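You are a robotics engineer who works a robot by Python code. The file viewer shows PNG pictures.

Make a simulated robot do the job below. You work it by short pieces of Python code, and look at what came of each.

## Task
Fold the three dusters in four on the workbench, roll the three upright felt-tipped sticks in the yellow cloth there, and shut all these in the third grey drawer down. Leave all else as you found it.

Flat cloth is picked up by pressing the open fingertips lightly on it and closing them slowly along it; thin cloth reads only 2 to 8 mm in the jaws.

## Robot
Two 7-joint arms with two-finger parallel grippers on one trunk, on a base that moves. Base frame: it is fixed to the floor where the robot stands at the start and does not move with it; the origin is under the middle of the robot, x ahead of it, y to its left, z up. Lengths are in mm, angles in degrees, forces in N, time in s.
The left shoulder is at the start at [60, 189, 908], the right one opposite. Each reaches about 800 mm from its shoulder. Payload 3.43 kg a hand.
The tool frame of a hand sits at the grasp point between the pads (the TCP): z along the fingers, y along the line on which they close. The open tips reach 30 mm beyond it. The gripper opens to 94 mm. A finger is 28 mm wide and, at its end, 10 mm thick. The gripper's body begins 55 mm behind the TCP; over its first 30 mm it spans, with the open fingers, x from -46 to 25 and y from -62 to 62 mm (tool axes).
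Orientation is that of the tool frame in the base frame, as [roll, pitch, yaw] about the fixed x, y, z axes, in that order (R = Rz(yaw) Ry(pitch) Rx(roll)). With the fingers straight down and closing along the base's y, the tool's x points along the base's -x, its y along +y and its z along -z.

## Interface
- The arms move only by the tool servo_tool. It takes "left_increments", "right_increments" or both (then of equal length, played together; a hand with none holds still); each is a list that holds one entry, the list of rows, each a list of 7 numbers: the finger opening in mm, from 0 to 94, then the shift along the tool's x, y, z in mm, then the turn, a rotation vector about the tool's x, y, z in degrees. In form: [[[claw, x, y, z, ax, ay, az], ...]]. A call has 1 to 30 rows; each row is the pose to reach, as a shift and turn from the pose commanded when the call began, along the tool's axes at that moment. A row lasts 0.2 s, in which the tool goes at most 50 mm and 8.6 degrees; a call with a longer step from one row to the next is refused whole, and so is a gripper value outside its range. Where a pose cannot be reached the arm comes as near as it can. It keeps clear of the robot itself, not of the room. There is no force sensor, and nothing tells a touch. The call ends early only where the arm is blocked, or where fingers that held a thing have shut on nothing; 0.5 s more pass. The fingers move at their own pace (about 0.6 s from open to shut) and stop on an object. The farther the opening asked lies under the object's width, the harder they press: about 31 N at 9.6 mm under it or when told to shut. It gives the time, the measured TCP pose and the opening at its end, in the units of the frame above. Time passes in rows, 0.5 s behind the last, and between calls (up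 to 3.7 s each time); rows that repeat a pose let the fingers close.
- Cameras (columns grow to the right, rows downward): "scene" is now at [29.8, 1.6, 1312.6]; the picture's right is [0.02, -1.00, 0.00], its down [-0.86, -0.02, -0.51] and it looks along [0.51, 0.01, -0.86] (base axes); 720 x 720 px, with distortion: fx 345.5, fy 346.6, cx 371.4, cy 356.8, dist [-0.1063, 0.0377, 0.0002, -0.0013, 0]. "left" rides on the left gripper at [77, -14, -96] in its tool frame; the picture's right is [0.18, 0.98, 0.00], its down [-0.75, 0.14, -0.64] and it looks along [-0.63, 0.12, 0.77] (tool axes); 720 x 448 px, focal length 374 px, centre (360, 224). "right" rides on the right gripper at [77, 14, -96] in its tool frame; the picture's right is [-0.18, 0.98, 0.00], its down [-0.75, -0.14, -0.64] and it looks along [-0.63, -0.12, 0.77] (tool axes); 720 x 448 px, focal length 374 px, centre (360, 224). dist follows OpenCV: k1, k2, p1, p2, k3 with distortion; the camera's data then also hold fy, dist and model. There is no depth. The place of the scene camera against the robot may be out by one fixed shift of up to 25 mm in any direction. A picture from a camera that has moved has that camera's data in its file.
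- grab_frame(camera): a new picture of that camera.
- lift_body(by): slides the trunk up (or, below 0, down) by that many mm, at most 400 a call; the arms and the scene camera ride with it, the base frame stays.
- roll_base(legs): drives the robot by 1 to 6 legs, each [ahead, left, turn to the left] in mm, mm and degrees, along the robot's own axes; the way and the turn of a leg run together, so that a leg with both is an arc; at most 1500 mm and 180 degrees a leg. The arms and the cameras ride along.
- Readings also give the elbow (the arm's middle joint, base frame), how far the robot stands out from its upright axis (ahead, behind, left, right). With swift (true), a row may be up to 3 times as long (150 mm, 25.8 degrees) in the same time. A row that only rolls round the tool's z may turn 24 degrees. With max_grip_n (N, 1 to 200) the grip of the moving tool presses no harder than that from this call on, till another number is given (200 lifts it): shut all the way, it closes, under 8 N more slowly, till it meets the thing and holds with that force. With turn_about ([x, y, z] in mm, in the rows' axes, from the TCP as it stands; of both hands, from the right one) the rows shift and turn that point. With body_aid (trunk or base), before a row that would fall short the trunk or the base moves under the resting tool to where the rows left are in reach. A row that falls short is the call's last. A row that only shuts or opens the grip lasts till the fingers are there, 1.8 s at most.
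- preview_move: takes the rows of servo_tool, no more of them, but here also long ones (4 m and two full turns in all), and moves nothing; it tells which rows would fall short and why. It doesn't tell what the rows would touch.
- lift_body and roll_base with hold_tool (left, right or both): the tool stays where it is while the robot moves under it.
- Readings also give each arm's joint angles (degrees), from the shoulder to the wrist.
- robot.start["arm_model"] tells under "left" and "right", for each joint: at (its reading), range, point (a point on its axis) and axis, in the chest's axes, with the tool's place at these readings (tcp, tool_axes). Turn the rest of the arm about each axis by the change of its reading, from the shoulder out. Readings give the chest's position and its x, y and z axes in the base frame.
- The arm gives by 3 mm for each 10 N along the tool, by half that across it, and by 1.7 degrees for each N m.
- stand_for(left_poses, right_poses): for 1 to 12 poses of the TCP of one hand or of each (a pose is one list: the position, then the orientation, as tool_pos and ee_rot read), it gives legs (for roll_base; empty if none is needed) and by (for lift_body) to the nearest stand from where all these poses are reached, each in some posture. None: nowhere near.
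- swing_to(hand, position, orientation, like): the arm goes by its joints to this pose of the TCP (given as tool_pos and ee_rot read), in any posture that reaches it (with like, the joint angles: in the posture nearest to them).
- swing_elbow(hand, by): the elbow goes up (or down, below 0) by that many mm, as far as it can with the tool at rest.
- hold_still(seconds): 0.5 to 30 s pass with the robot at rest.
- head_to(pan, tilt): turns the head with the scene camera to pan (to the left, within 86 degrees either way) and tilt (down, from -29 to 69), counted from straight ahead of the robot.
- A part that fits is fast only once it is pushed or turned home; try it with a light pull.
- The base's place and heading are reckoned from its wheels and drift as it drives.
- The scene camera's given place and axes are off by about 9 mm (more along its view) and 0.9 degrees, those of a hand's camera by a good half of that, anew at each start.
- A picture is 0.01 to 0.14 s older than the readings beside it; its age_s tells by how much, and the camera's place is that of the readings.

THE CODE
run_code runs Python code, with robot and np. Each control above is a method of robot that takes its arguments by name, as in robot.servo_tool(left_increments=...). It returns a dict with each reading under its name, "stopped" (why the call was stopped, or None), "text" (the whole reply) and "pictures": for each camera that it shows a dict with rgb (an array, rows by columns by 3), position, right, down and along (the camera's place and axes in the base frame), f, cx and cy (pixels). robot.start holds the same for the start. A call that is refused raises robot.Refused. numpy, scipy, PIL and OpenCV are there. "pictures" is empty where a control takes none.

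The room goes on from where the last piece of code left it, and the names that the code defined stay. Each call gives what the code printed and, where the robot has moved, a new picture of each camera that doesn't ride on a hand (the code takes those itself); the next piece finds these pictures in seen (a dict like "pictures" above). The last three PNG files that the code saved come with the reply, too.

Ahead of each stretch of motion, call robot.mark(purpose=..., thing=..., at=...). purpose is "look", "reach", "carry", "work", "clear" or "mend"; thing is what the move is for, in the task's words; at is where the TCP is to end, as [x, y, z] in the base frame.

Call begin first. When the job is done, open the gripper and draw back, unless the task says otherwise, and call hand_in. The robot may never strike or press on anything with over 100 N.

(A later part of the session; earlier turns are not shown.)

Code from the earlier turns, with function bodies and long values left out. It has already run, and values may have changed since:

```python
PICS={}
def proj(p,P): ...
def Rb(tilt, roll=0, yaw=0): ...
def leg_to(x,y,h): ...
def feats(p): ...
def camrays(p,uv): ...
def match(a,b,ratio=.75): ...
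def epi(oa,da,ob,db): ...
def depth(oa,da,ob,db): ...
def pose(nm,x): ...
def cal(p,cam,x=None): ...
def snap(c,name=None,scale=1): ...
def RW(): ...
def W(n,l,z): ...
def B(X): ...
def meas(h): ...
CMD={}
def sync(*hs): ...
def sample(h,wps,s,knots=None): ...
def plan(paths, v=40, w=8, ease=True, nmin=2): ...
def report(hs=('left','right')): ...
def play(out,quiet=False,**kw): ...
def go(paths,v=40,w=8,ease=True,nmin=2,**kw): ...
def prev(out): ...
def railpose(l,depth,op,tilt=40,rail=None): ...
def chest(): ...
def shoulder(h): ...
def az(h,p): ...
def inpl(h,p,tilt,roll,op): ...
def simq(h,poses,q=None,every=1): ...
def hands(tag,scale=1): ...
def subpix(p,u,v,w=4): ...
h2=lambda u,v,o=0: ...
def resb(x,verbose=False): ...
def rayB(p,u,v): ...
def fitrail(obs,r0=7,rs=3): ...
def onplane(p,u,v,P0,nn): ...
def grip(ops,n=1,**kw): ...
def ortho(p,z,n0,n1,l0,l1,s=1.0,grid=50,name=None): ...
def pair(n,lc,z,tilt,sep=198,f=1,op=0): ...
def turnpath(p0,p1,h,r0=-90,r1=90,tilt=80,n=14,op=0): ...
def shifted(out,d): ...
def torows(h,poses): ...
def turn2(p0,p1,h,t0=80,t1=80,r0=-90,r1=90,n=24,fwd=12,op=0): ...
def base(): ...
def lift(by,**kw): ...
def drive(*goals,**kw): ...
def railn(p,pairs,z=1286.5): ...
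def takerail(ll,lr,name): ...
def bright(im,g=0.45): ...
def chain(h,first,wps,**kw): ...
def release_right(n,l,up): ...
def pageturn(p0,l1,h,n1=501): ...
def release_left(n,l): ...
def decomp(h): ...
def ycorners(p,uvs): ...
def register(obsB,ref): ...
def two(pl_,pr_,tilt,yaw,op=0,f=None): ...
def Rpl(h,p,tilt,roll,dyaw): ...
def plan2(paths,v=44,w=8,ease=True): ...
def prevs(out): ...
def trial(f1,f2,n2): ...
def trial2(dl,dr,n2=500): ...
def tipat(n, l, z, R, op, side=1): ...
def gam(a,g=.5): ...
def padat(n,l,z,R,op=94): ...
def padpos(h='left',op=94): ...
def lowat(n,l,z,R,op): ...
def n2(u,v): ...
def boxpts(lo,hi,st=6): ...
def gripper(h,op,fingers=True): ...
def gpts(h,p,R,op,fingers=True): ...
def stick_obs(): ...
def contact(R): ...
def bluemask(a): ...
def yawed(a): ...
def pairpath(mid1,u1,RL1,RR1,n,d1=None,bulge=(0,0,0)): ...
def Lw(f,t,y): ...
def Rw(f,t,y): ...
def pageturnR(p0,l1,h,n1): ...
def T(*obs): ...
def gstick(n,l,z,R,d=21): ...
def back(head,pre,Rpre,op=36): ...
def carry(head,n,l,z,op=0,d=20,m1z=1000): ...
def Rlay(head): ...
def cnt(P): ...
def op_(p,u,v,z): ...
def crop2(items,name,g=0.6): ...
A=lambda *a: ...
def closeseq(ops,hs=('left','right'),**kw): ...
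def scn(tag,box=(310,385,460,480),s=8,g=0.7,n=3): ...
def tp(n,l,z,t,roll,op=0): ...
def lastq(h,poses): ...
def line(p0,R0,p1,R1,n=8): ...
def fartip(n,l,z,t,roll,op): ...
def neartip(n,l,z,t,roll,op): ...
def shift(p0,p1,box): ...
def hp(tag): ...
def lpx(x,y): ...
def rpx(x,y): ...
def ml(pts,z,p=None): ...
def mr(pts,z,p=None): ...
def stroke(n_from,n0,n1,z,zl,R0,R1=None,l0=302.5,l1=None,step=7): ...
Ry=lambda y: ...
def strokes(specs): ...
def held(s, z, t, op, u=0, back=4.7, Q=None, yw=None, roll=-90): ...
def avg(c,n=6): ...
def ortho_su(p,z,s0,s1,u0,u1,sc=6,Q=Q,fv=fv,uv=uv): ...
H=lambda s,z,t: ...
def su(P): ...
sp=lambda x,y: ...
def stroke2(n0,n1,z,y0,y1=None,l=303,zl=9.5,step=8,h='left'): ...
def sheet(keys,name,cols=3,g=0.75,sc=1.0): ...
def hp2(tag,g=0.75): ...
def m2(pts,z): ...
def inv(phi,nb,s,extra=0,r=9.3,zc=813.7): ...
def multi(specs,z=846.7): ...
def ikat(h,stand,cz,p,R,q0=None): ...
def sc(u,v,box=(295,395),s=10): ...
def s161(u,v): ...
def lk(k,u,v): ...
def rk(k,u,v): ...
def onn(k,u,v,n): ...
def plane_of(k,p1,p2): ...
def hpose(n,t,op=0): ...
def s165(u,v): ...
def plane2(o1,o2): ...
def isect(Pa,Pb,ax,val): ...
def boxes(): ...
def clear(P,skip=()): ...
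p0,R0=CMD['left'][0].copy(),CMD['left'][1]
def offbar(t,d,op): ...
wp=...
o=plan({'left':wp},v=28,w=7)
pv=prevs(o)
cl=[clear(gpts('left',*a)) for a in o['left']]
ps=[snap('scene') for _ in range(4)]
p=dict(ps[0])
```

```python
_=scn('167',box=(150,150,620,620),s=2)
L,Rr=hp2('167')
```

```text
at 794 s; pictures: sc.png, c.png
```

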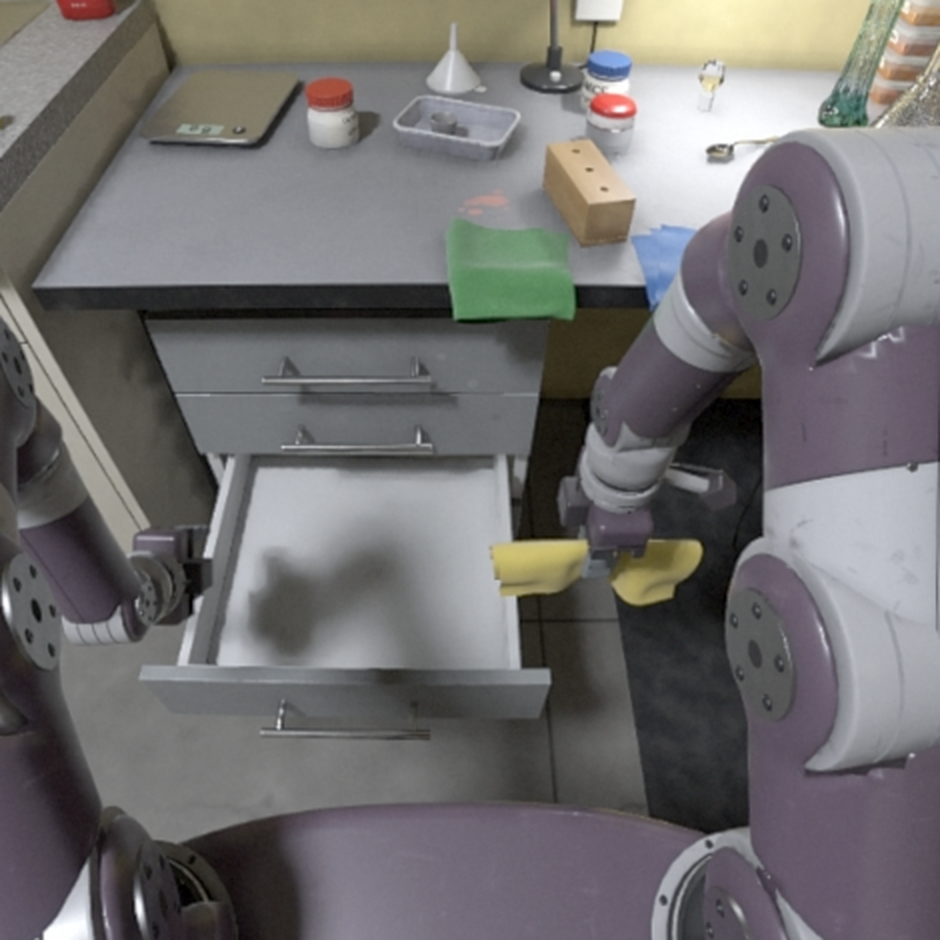

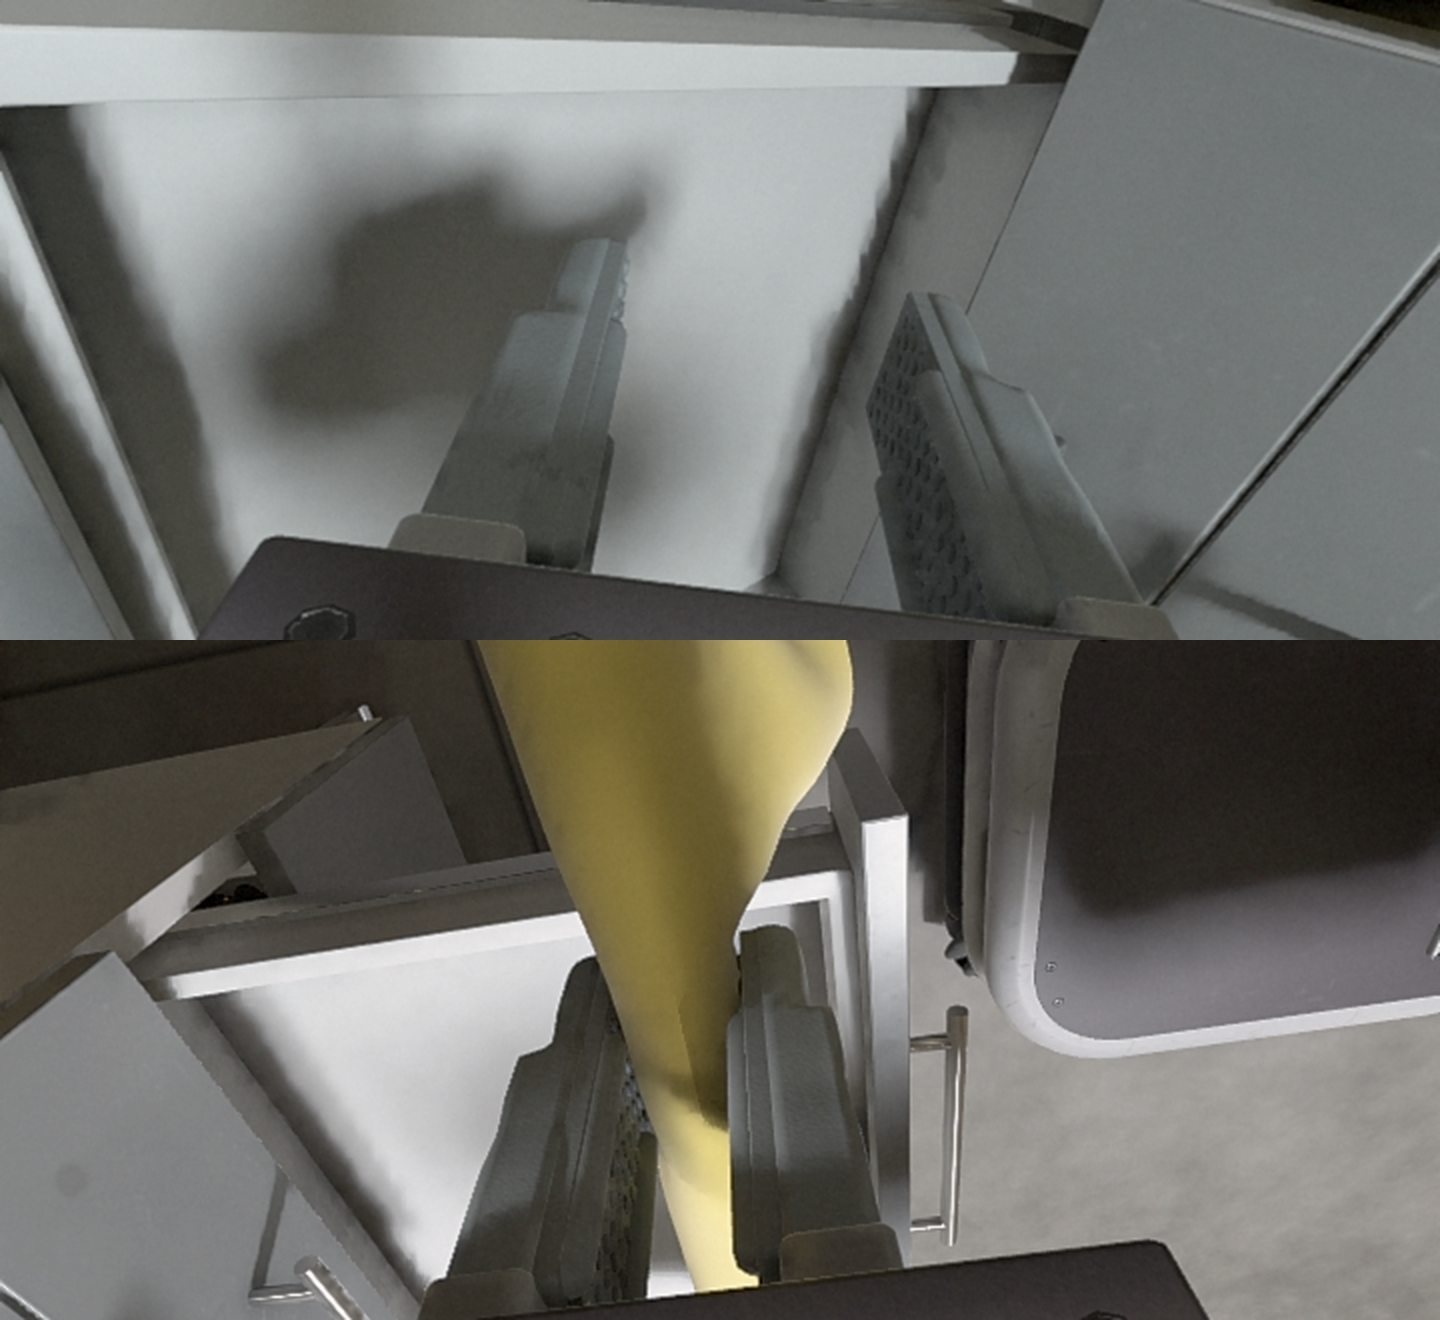

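```python
print([k for k in PICS.keys()][-8:])
crop2([(L,(330,230,450,330),6),(Rr,(60,160,260,340),4)],'c.png',g=0.7)
print(L['rgb'].shape)
import dis
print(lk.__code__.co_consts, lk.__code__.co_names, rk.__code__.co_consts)
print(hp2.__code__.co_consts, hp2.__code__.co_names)
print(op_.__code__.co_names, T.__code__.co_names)
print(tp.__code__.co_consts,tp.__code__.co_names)
print(tp(440,150,430,42,-90,21))
```

```text
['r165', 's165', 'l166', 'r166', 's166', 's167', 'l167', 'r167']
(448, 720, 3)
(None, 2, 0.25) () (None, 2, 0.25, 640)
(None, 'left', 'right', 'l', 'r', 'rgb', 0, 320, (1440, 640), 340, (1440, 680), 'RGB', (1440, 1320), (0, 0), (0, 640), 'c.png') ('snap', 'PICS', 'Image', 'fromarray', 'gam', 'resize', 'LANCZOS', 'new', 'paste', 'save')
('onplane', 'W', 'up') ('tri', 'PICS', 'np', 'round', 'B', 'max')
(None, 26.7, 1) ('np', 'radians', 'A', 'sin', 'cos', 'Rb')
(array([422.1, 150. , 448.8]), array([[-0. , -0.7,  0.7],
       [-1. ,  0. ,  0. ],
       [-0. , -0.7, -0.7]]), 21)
at 794 s; pictures: c.png
```

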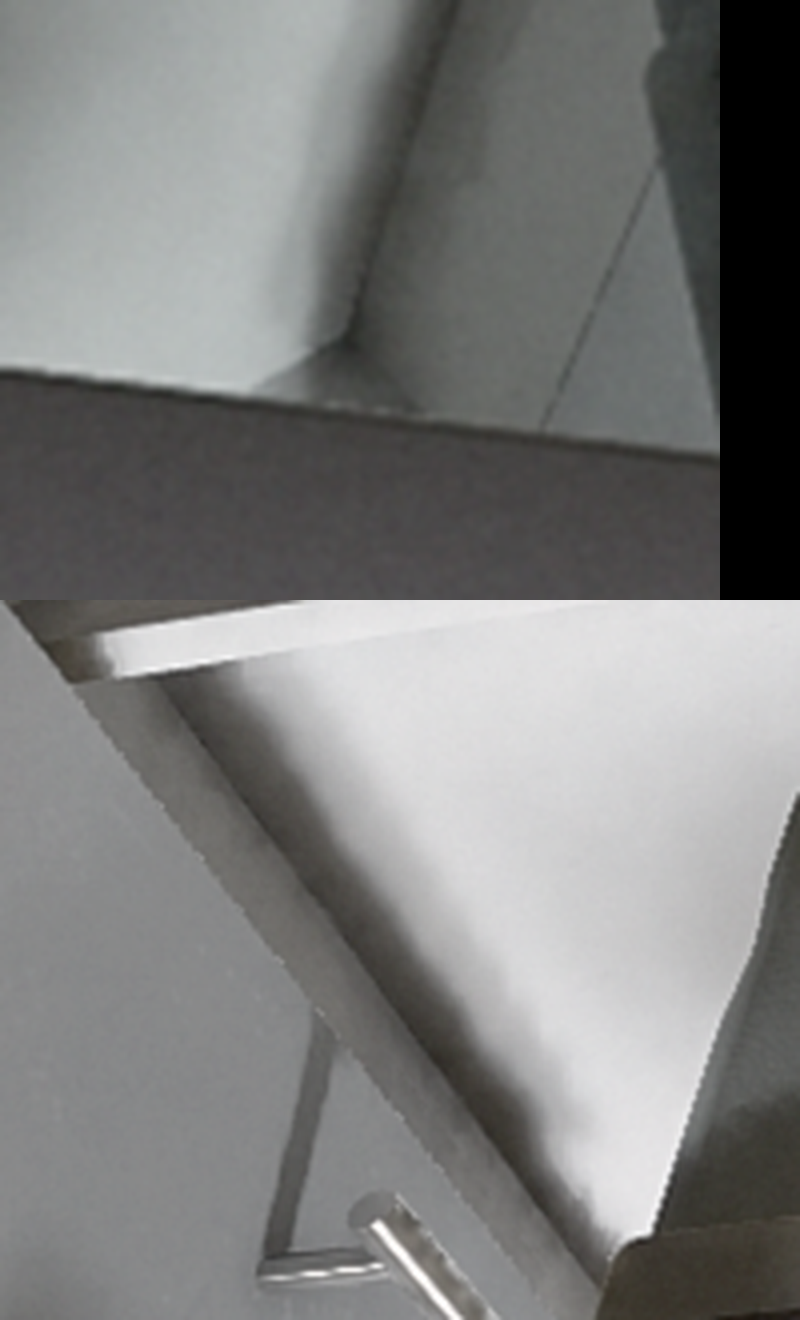

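```python
for z in (345,350,355,360,365,370,375):
    print(z, op_(L,388.0-0.4,286.7-0.4,z), '| junction L', op_(L,467,45,z), '| junction R', op_(Rr,60+160/4-0.4,160+(682-600)/4-0.4,z), op_(Rr,60+598/4-0.4,160+(1292-600)/4-0.4,z))
```

```text
345 [657.3 -38.3 345. ] | junction L [650.6 372.4 345. ] | junction R [647.3  61.2 345. ] [656.5 397.5 345. ]
350 [649.7 -28.5 350. ] | junction L [643.  374.2 350. ] | junction R [642.7  58.6 350. ] [651.8 390.6 350. ]
355 [642.  -18.7 355. ] | junction L [635.5 376.  355. ] | junction R [638.   56.1 355. ] [647.1 383.8 355. ]
360 [634.3  -8.8 360. ] | junction L [627.9 377.7 360. ] | junction R [633.4  53.5 360. ] [642.3 377.  360. ]
365 [626.7   1.  365. ] | junction L [620.4 379.5 365. ] | junction R [628.8  51.  365. ] [637.6 370.1 365. ]
370 [619.   10.8 370. ] | junction L [612.9 381.3 370. ] | junction R [624.2  48.4 370. ] [632.9 363.3 370. ]
375 [611.3  20.7 375. ] | junction L [605.3 383.  375. ] | junction R [619.6  45.9 375. ] [628.2 356.5 375. ]
at 794 s; pictures: none, as the robot has not moved
```

```python
print('R wall inner top (right cam)',[op_(Rr,u/2-.25,(v-640)/2-.25,432) for u,v in ((162,1000),(590,932),(820,900))])
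print('R wall outer top (right cam)',[op_(Rr,u/2-.25,(v-640)/2-.25,432) for u,v in ((150,975),(575,912),(845,871))])
print('L wall inner top (left cam)',[op_(L,u/2-.25,v/2-.25,432) for u,v in ((2,106),(500,96),(1010,84))])
print('L wall outer top (left cam)',[op_(L,u/2-.25,v/2-.25,432) for u,v in ((2,24),(500,36),(1015,53))])
print('cam',B(L['position']),B(Rr['position']))
crop2([(Rr,(340,60,460,200),7)],'c.png',g=1.0)
_=scn('167',box=(220,365,430,500),s=6)
```

```text
R wall inner top (right cam) [array([584.7,  13.1, 432. ]), array([370. ,  14.5, 432. ]), array([265.4,  17.4, 432. ])]
R wall outer top (right cam) [array([581.1,  -0.6, 432. ]), array([373.8,   3.7, 432. ]), array([253.6,   5.8, 432. ])]
L wall inner top (left cam) [array([264.5, 407.4, 432. ]), array([351. , 406.3, 432. ]), array([569. , 404.4, 432. ])]
L wall outer top (left cam) [array([268.4, 419.3, 432. ]), array([351.1, 418.8, 432. ]), array([563.7, 415.7, 432. ])]
cam [266.7 462.5 599.7] [ 284.5 -139.9  738.2]
at 794 s; pictures: c.png, sc.png
```

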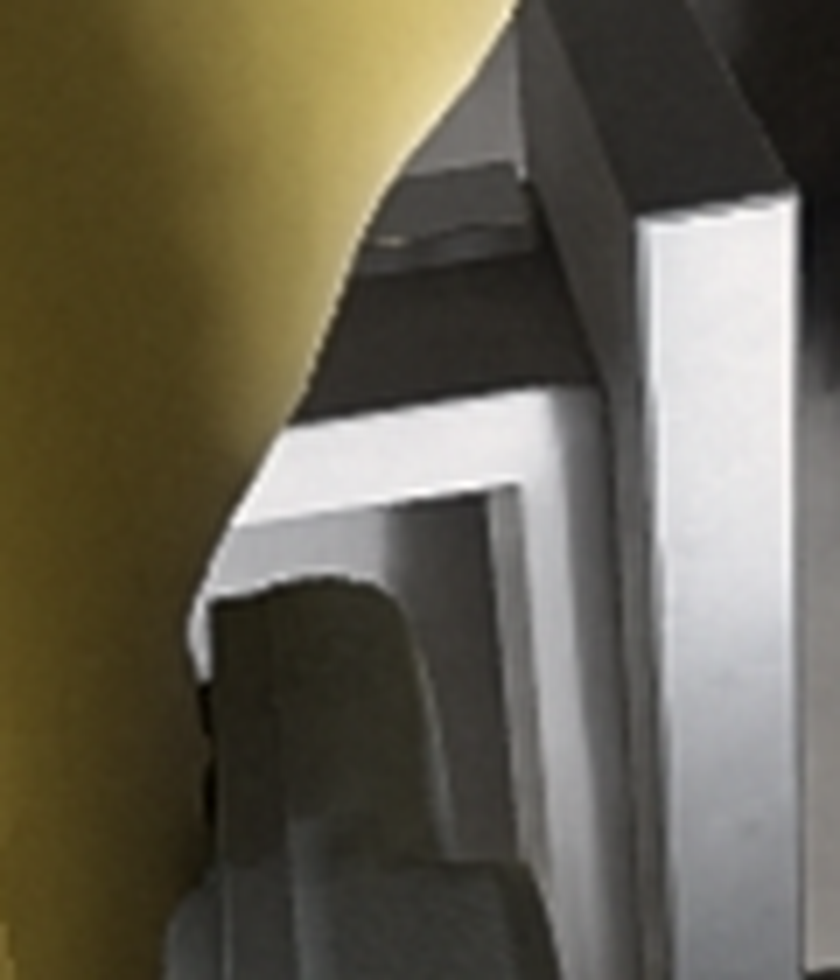

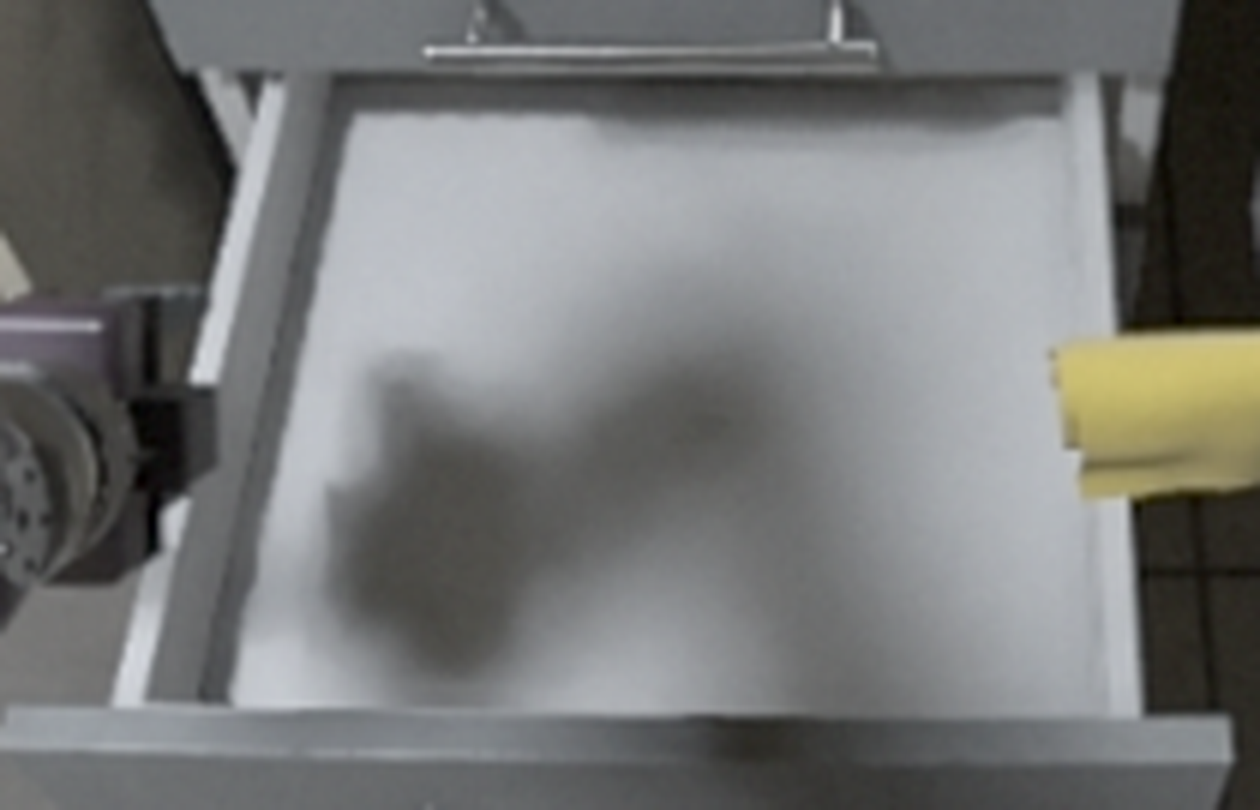

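```python
s=PICS['s167']
def sp(u,v,z): return op_(s,220+u/6-0.42,365+v/6-0.42,z)
print('top',sp(143,700,432),sp(284,85,432))
for z in (355,360,365,370,375):
    print(z,sp(200,690,z),sp(331,90,z))
# intensity profiles
g=s['rgb'].astype(float).mean(2)
for v in (385,395,465,475):
    u0=int(220+ (283+(143-283)*((v-365)*6-85)/615)/6)
    print(v,u0-4,np.round(g[v,u0-4:u0+18]).astype(int))
```

```text
top [261.9 408.3 432. ] [576.1 408.7 432. ]
355 [296.7 412.7 355. ] [632.  411.2 355. ]
360 [294.7 410.9 360. ] [628.2 409.5 360. ]
365 [292.8 409.2 365. ] [624.4 407.7 365. ]
370 [290.8 407.4 370. ] [620.5 406.  370. ]
375 [288.9 405.7 375. ] [616.7 404.2 375. ]
385 261 [130 141 172 175 169 130  90  83  81  76  73  68  59  50  46  47  51  80
 130 151 155 152]
395 259 [ 84 163 183 183 174 116  90  89  87  83  78  75  64  49  53  52  66 122
 160 165 165 165]
465 243 [149 155 156 151 116  81  77  77  76  75  74  71  68  51  49  54  56  69
 105 121 130 136]
475 241 [197 196 196 185 110  78  78  79  77  74  72  69  65  52  48  51  52  60
 105 161 177 178]
at 794 s; pictures: none, as the robot has not moved
```

```python
FZ=366
sync('right') if False else None
w1=[(A(340,50,600),Rb(14,-90),0),(A(395,150,530),Rb(33,-90),0),tp(452,160,440,42,-90,0)]
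w2=[tp(440,160,410,42,-90,0),tp(410,160,392,40,-90,0),tp(375,160,381,30,-90,0),tp(345,160,375,15,-90,0),tp(324,160,372,0,-90,0)]
out=plan({'right':w1+w2},v=40,w=7)
print(type(out), out.keys() if isinstance(out,dict) else len(out))
print(simq('right',out['right'],every=1))
for p,R,o in out['right']:
    print(np.round(p), clear(gpts('right',p,R,21)))
```

```text
<class 'dict'> dict_keys(['right'])
right 0 [308. -44. 637.] [ -8  40  -9 128  -1  19 -81] 0.0
right 1 [316. -16. 628.] [-12  42  -8 127  -5  14 -72] 0.0
right 2 [328.  19. 614.] [-18  44  -6 125 -20   9 -52] 0.0
right 3 [340.  51. 599.] [-23  34  18 108 -43   8 -24] 0.1
right 4 [355.  86. 583.] [-28  26  42  88 -59  11  -5] 0.0
right 5 [371. 120. 563.] [-33  26  56  72 -69  14   9] 0.0
right 6 [388. 145. 541.] [-36  30  64  56 -77  18  19] 0.0
right 7 [407. 154. 514.] [-36  37  69  43 -85  20  27] 0.0
right 8 [429. 159. 479.] [-36  48  69  30 -92  22  32] 0.0
right 9 [430. 160. 442.] [-37  58  69  21 -97  24  37] 0.0
right 10 [402. 160. 415.] [-39  61  72  18 -98  25  41] 0.0
right 11 [375. 160. 406.] [-40  58  71  24 -94  22  39] 0.0
right 12 [358. 160. 403.] [-40  57  64  35 -86  18  33] 0.0
right 13 [347. 160. 401.] [-39  60  52  48 -77  14  23] 0.0
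right 14 [338. 160. 400.] [-37  67  32  64 -61  10   8] 0.0
right 15 [331. 160. 399.] [-36  74  16  73 -25  11 -29] 0.1
right 16 [326. 160. 398.] [-35  76  13  71  -5  17 -50] 0.0
right 17 [324. 160. 398.] [-34  77  12  70   0  20 -55] 0.0
[(array([ -7.6,  40.2,  -9. , 128.1,  -1.5,  18.9, -81.2]), np.float64(0.0018933625878995884)), (array([-12.4,  41.6,  -8.3, 127.4,  -5.4,  14.1, -72.4]), np.float64(0.007391945530134202)), (array([-18. ,  43.5,  -6. , 124.8, -20. ,   9.1, -52.3]), np.float64(0.03198999451635288)), (array([-23. ,  34.4,  18.4, 108.2, -43.1,   8.1, -24.4]), np.float64(0.061810899315185026)), (array([-28.2,  26.5,  42.2,  88.2, -58.7,  10.8,  -4.6]), np.float64(0.03454190127344979)), (array([-32.8,  26.1,  55.5,  71.6, -68.6,  14.5,   8.6]), np.float64(0.017016123103124697)), (array([-35.8,  29.8,  64.2,  56.4, -77.3,  17.9,  18.9]), np.float64(0.01112541333652021)), (array([-36.5,  36.7,  69.2,  42.7, -85.3,  20.4,  26.5]), np.float64(0.007860825345029139)), (array([-36.2,  48.4,  68.9,  29.9, -92. ,  22.3,  31.9]), np.float64(0.005420700999023261)), (array([-36.8,  58.2,  68.8,  20.5, -97.1,  24. ,  37.3]), np.float64(0.00446876786452575)), (array([-38.9,  60.6,  71.8,  17.8, -98.4,  24.6,  41.2]), np.float64(0.0023626342039708924)), (array([-39.9,  58. ,  71.2,  24.1, -93.9,  21.9,  39. ]), np.float64(0.003173689161282961)), (array([-39.6,  57.1,  64.5,  34.8, -86.4,  17.8,  32.7]), np.float64(0.008446996739623071)), (array([-38.7,  59.7,  51.8,  48.2, -76.7,  13.8,  23.4]), np.float64(0.015570715561706293)), (array([-37.4,  67.1,  31.8,  64.3, -61. ,  10.3,   7.5]), np.float64(0.03368896162159566)), (array([-36.1,  74.2,  16.2,  72.8, -25.2,  11.3, -29. ]), np.float64(0.05399795351973472)), (array([-34.9,  76.3,  13.4,  71.2,  -5.3,  16.9, -49.7]), np.float64(0.01771373433222894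)), (array([-34.3,  77.4,  12.4,  69.8,   0.1,  20.4, -55.4]), np.float64(0.004069039406931775))]
[308. -44. 637.] ('bench', 150)
[316. -16. 628.] ('panel', 146)
[328.  19. 614.] ('h1', 136)
[340.  51. 599.] ('h1', 122)
[355.  86. 583.] ('h1', 114)
[371. 120. 563.] ('h1', 106)
[388. 145. 541.] ('h2', 89)
[407. 154. 514.] ('h2', 70)
[429. 159. 479.] ('h2', 63)
[430. 160. 442.] ('floor', 44)
[402. 160. 415.] ('floor', 17)
[375. 160. 406.] ('floor', 8)
[358. 160. 403.] ('floor', 5)
[347. 160. 401.] ('fwall', 2)
[338. 160. 400.] ('floor', 4)
[331. 160. 399.] ('floor', 4)
[326. 160. 398.] ('floor', 5)
[324. 160. 398.] ('floor', 6)
at 794 s; pictures: none, as the robot has not moved
```

```python
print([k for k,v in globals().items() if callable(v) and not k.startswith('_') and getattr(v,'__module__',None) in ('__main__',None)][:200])
LR=150
w1=[(A(340,50,600),Rb(14,-90),0),(A(392,140,530),Rb(33,-90),0),tp(445,LR,436,42,-90,0)]
w2=[tp(440,LR,412,42,-90,0),tp(414,LR,396,37,-90,0),tp(386,LR,385,24,-90,0),tp(356,LR,377,9,-90,0),tp(330,LR,372,0,-90,0)]
out=plan({'right':w1+w2},v=40,w=7)
_=simq('right',out['right'],every=2)
print([clear(gpts('right',p,R,21),skip=('floor',)) for p,R,o in out['right']])
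print(prevs(out))
```

```text
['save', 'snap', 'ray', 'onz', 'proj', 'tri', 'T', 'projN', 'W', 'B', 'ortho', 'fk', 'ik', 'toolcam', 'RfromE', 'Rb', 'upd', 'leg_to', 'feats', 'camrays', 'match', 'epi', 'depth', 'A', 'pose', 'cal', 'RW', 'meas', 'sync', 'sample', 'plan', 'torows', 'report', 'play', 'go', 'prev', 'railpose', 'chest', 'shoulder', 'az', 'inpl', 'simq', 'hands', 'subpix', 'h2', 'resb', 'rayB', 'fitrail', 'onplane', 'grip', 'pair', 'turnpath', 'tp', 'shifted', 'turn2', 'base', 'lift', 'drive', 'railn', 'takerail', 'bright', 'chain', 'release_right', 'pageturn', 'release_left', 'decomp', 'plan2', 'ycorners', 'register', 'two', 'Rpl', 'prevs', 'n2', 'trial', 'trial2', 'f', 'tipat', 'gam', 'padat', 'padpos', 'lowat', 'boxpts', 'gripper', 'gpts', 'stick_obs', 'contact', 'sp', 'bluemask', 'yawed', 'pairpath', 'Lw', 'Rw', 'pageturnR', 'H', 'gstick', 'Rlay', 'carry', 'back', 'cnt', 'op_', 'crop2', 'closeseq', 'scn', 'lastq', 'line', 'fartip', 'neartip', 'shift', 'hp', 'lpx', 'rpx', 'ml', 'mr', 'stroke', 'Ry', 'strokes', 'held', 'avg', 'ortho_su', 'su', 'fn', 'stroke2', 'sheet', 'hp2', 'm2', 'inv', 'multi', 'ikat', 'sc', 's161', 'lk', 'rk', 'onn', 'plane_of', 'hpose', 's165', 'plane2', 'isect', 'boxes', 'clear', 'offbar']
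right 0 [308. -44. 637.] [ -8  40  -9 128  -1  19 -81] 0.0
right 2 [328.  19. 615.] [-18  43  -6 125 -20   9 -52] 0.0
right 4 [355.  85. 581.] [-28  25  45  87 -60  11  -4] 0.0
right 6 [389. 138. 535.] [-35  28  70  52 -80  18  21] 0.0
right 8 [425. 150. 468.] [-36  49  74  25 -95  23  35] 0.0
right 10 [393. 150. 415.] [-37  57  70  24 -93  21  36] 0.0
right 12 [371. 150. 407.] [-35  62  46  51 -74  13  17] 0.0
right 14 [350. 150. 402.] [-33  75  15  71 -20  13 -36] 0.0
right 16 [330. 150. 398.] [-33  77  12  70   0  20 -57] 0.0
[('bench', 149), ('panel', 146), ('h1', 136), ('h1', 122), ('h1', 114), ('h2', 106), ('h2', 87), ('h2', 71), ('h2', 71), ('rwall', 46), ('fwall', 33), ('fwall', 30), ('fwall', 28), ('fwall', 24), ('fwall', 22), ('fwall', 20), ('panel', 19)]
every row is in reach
at 794 s; pictures: scene
```

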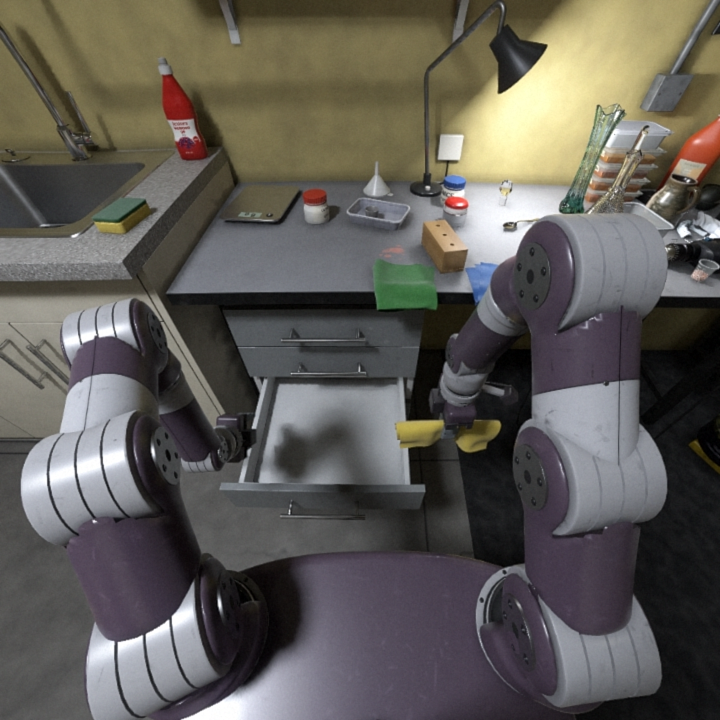

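```python
robot.mark(purpose='carry',thing='the roll of sticks in the yellow cloth',at=W(330,LR,398).tolist())
out=plan({'right':w1},v=40,w=7)
play(out)
L,Rr=hp2('168'); _=scn('168',box=(240,360,440,520),s=6)
print(proj(L,W(440,LR+111,430)))
```

```text
rows 11 t 797.2
right [426.9 150.4 454.6] err(tool) [-0.4  0.4  0. ] rot [ 0.  -0.1  0.2] open 20.8 q [-36.0, 52.2, 66.5, 33.3, -107.9, 24.6, 48.5]
[348.6 225.4]
at 800 s; pictures: scene, c.png, sc.png
```

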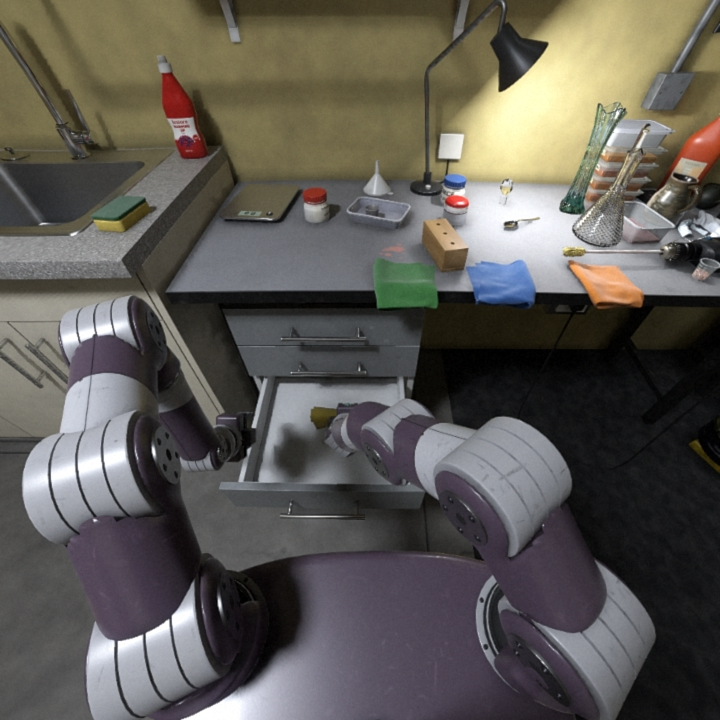

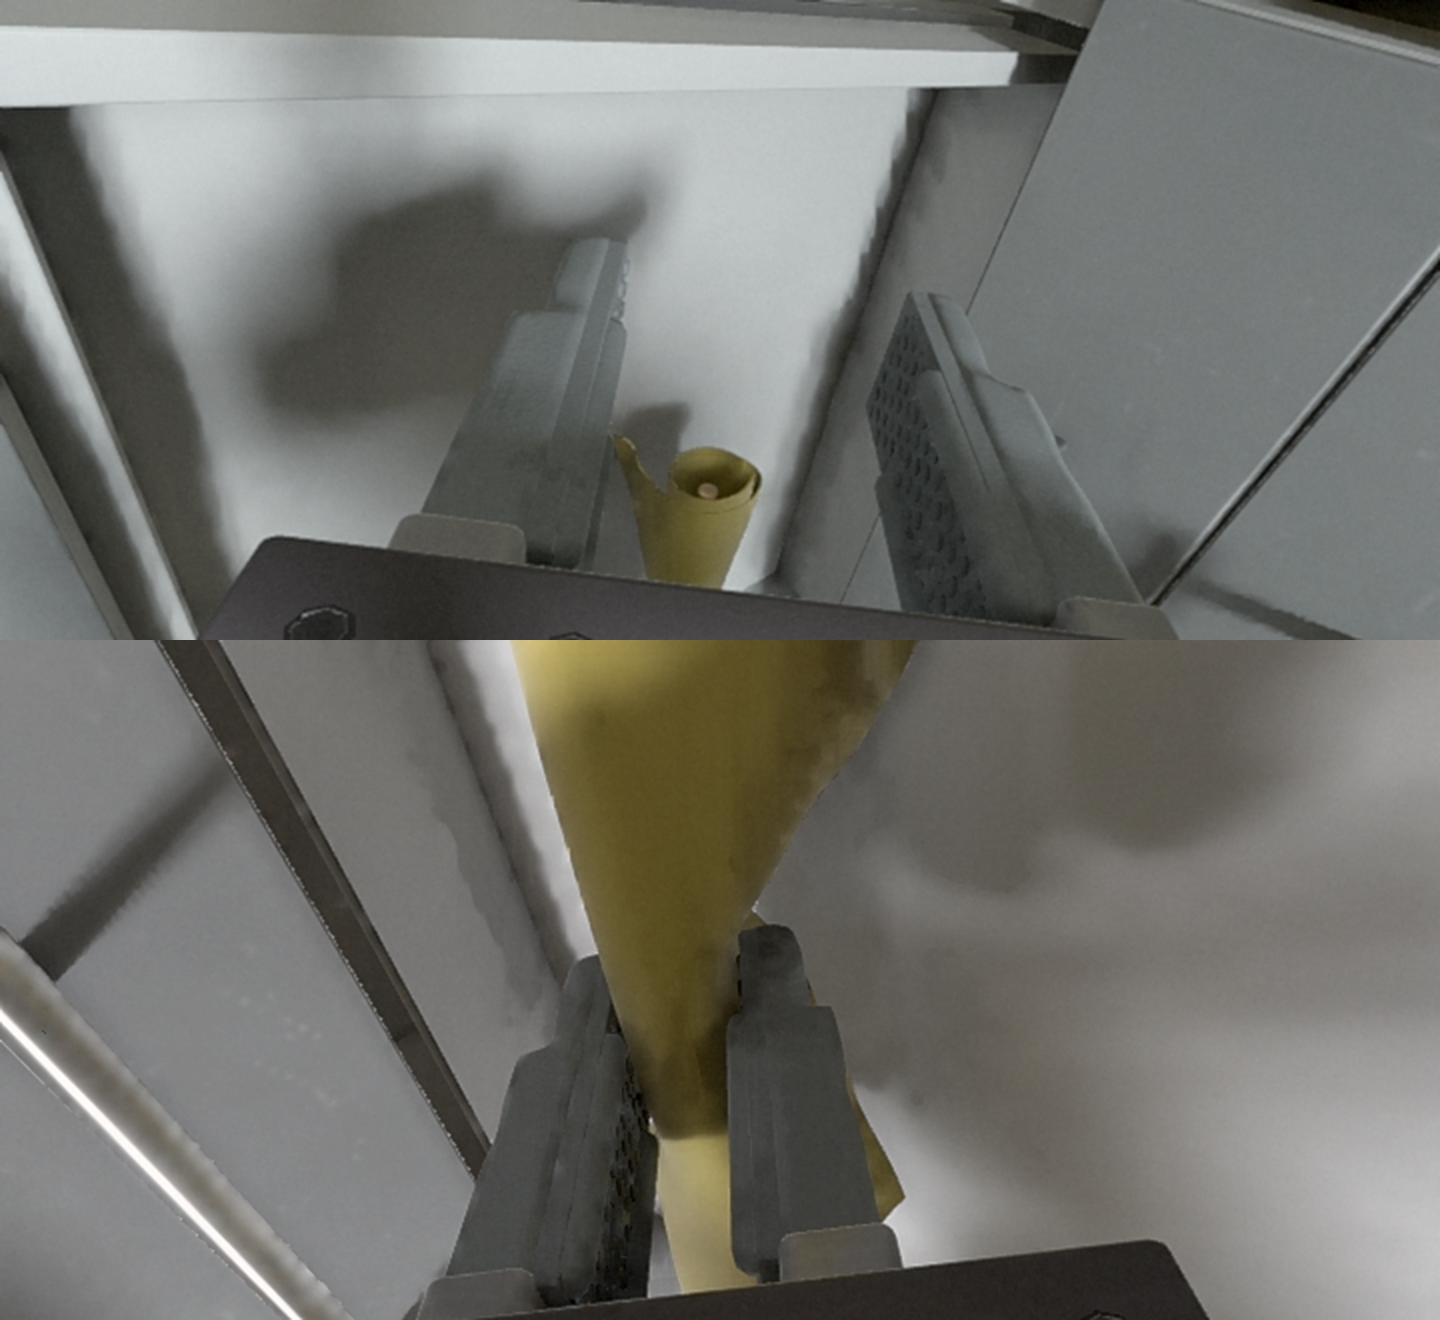

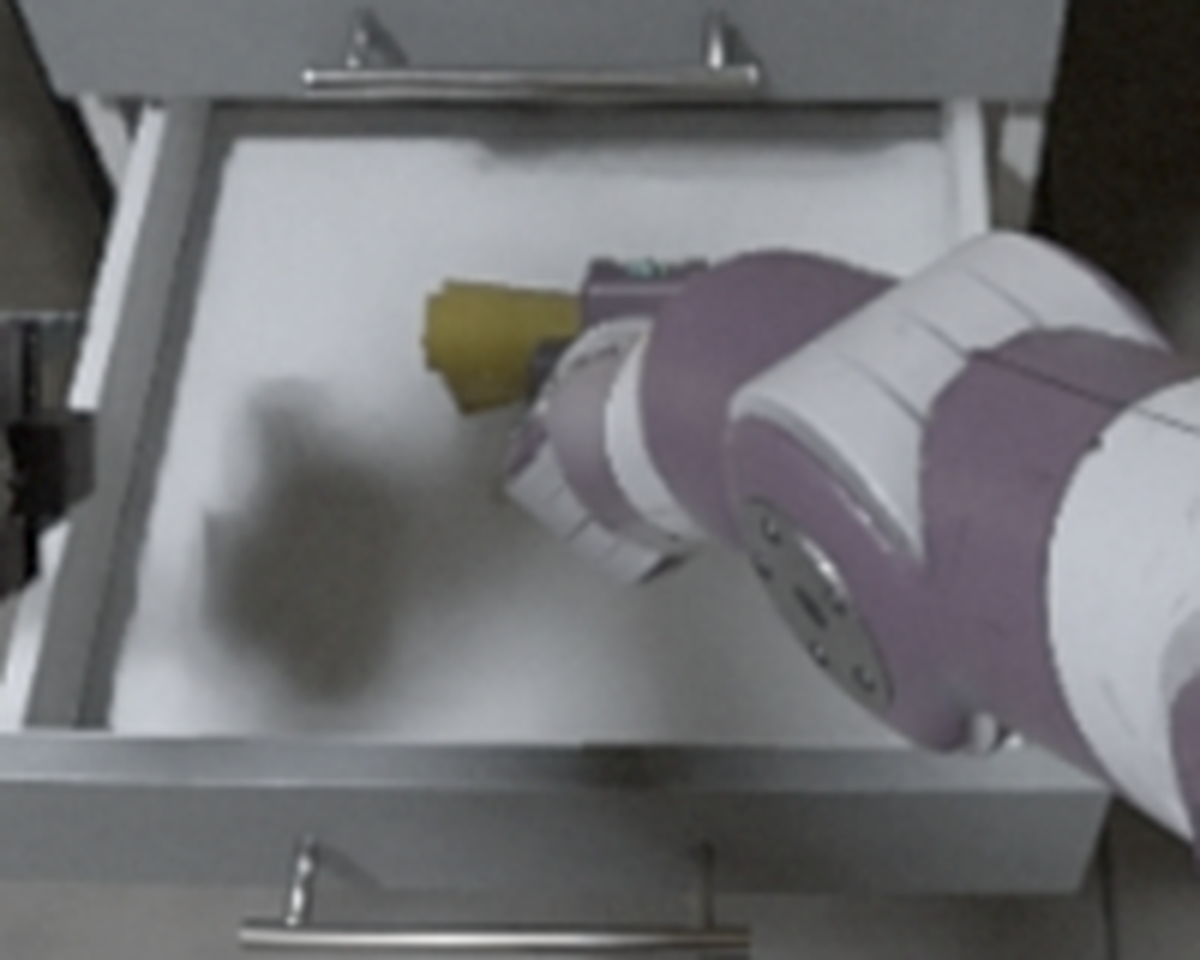

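```python
from PIL import Image, ImageDraw
def onl(p,u,v,l):
    a=op_(p,u,v,300.); c=B(p['position']); a=np.array(a); t=(l-c[1])/(a[1]-c[1]); return np.round(c+t*(a-c),1)
def side(p,l,n0,n1,z0,z1,s=6,name='side.png',g=0.7):
    import cv2
    nn,zz=np.meshgrid(np.arange(n0,n1,1/s),np.arange(z1,z0,-1/s))
    P=np.stack([nn.ravel(),np.full(nn.size,l),zz.ravel()],1)
    o=W(0,0,0); ex=W(1,0,0)-o; ey=W(0,1,0)-o; ez=W(0,0,1)-o
    X=o+P[:,:1]*ex+P[:,1:2]*ey+P[:,2:3]*ez-p['position']
    d=X@p['along']; u=p['cx']+p['f']*(X@p['right'])/d; v=p['cy']+p['f']*(X@p['down'])/d
    im=cv2.remap(gam(p['rgb'],g),u.reshape(nn.shape).astype('f4'),v.reshape(nn.shape).astype('f4'),cv2.INTER_CUBIC)
    I=Image.fromarray(im); D=ImageDraw.Draw(I)
    for n in range((n0//20+1)*20,n1,20): D.line([((n-n0)*s,0),((n-n0)*s,8)],fill=(255,0,0)); D.text(((n-n0)*s+2,8),str(n),fill=(255,0,0))
    for z in range((z0//10+1)*10,z1,10): D.line([(0,(z1-z)*s),(8,(z1-z)*s)],fill=(255,0,0)); D.text((10,(z1-z)*s-5),str(z),fill=(255,0,0))
    I.save(name)
side(L,261,370,510,350,480)
print([ (z,op_(Rr,430/2,(645-640)/2,z),op_(Rr,570/2,(990-640)/2,z)) for z in (360,366,372)])
print([onl(L,u/2,v/2,261) for u,v in ((612,436),(665,495),(760,480),(715,448),(707,490))])
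```

```text
[(360, array([630.2, 104. , 360. ]), array([625.4, 250.1, 360. ])), (366, array([619.2, 102.6, 366. ]), array([614.5, 243. , 366. ])), (372, array([608.1, 101.3, 372. ]), array([603.6, 236. , 372. ]))]
[array([413.4, 261. , 405.6]), array([412.2, 261. , 445. ]), array([452.2, 261. , 456.9]), array([448.1, 261. , 432.1]), array([428.7, 261. , 450.8])]
at 800 s; pictures: side.png
```

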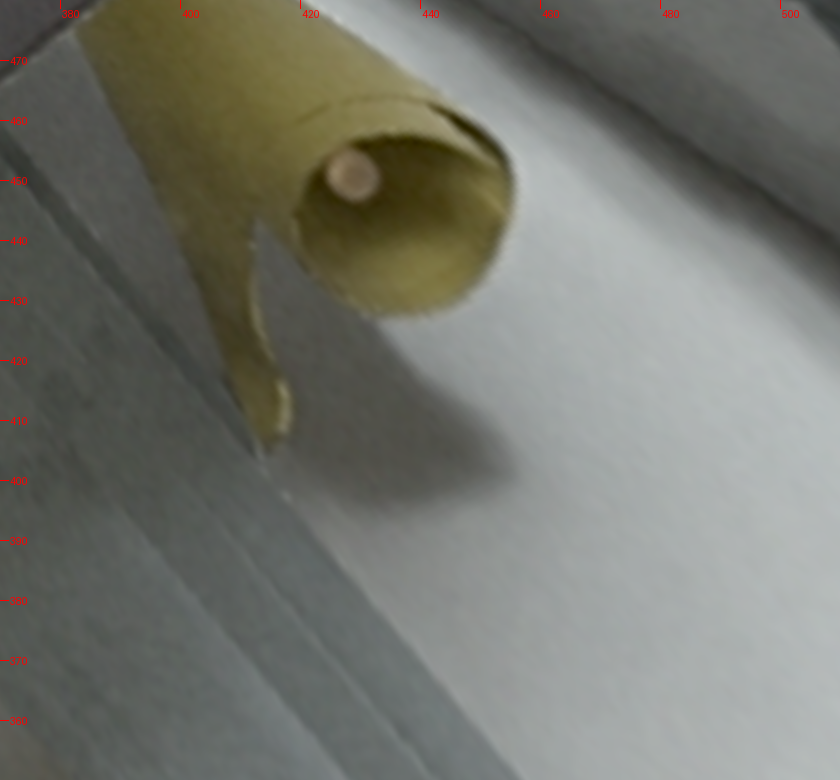

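```python
pl,Rl=CMD['left'][0],CMD['left'][1]
print(CMD['left'])
w=[tp(443,LR,400,42,-90,0),tp(424,LR,390,41,-90,0),tp(402,LR,384,36,-90,0)]
out=plan({'right':w},v=16,w=6)
print([clear(gpts('right',p,R,21),skip=('floor',)) for p,R,o in out['right']])
print(prevs(out))
```

```text
[array([345., 388., 535.]), array([[-0. ,  0.8,  0.6],
       [ 1. ,  0. ,  0. ],
       [-0. ,  0.6, -0.8]]), np.float64(50.0)]
[('rwall', 58), ('rwall', 48), ('rwall', 41), ('rwall', 37), ('fwall', 36), ('fwall', 26), ('fwall', 22)]
every row is in reach
at 800 s; pictures: scene
```

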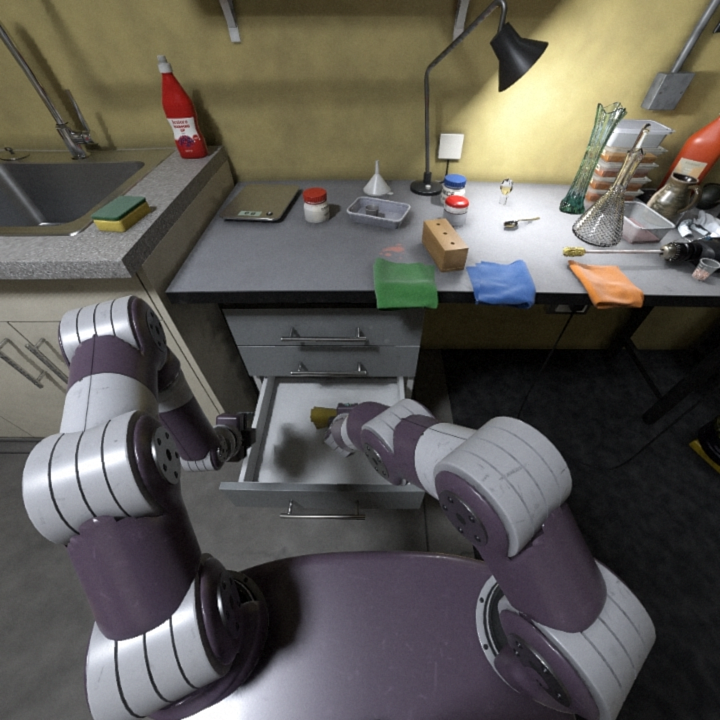

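```python
out['left']=[(pl,Rl,94.)]*len(out['right'])
play(out)
L,Rr=hp2('169'); side(L,261,330,470,340,440)
```

```text
rows 7 t 802.3
right [385.6 150.4 404.2] err(tool) [-0.4  0.8 -0.1] rot [ 0.2  0.  -0.1] open 20.8 q [-38.3, 58.3, 66.3, 31.9, -105.6, 22.6, 49.5]
left [345.  387.9 535.2] err(tool) [-0.1  0.1 -0.2] rot [-0.   0.1 -0.1] open 94.0 q [21.3, 44.8, 28.0, 115.0, -18.7, -47.5, -94.0]
at 804 s; pictures: scene, c.png, side.png
```

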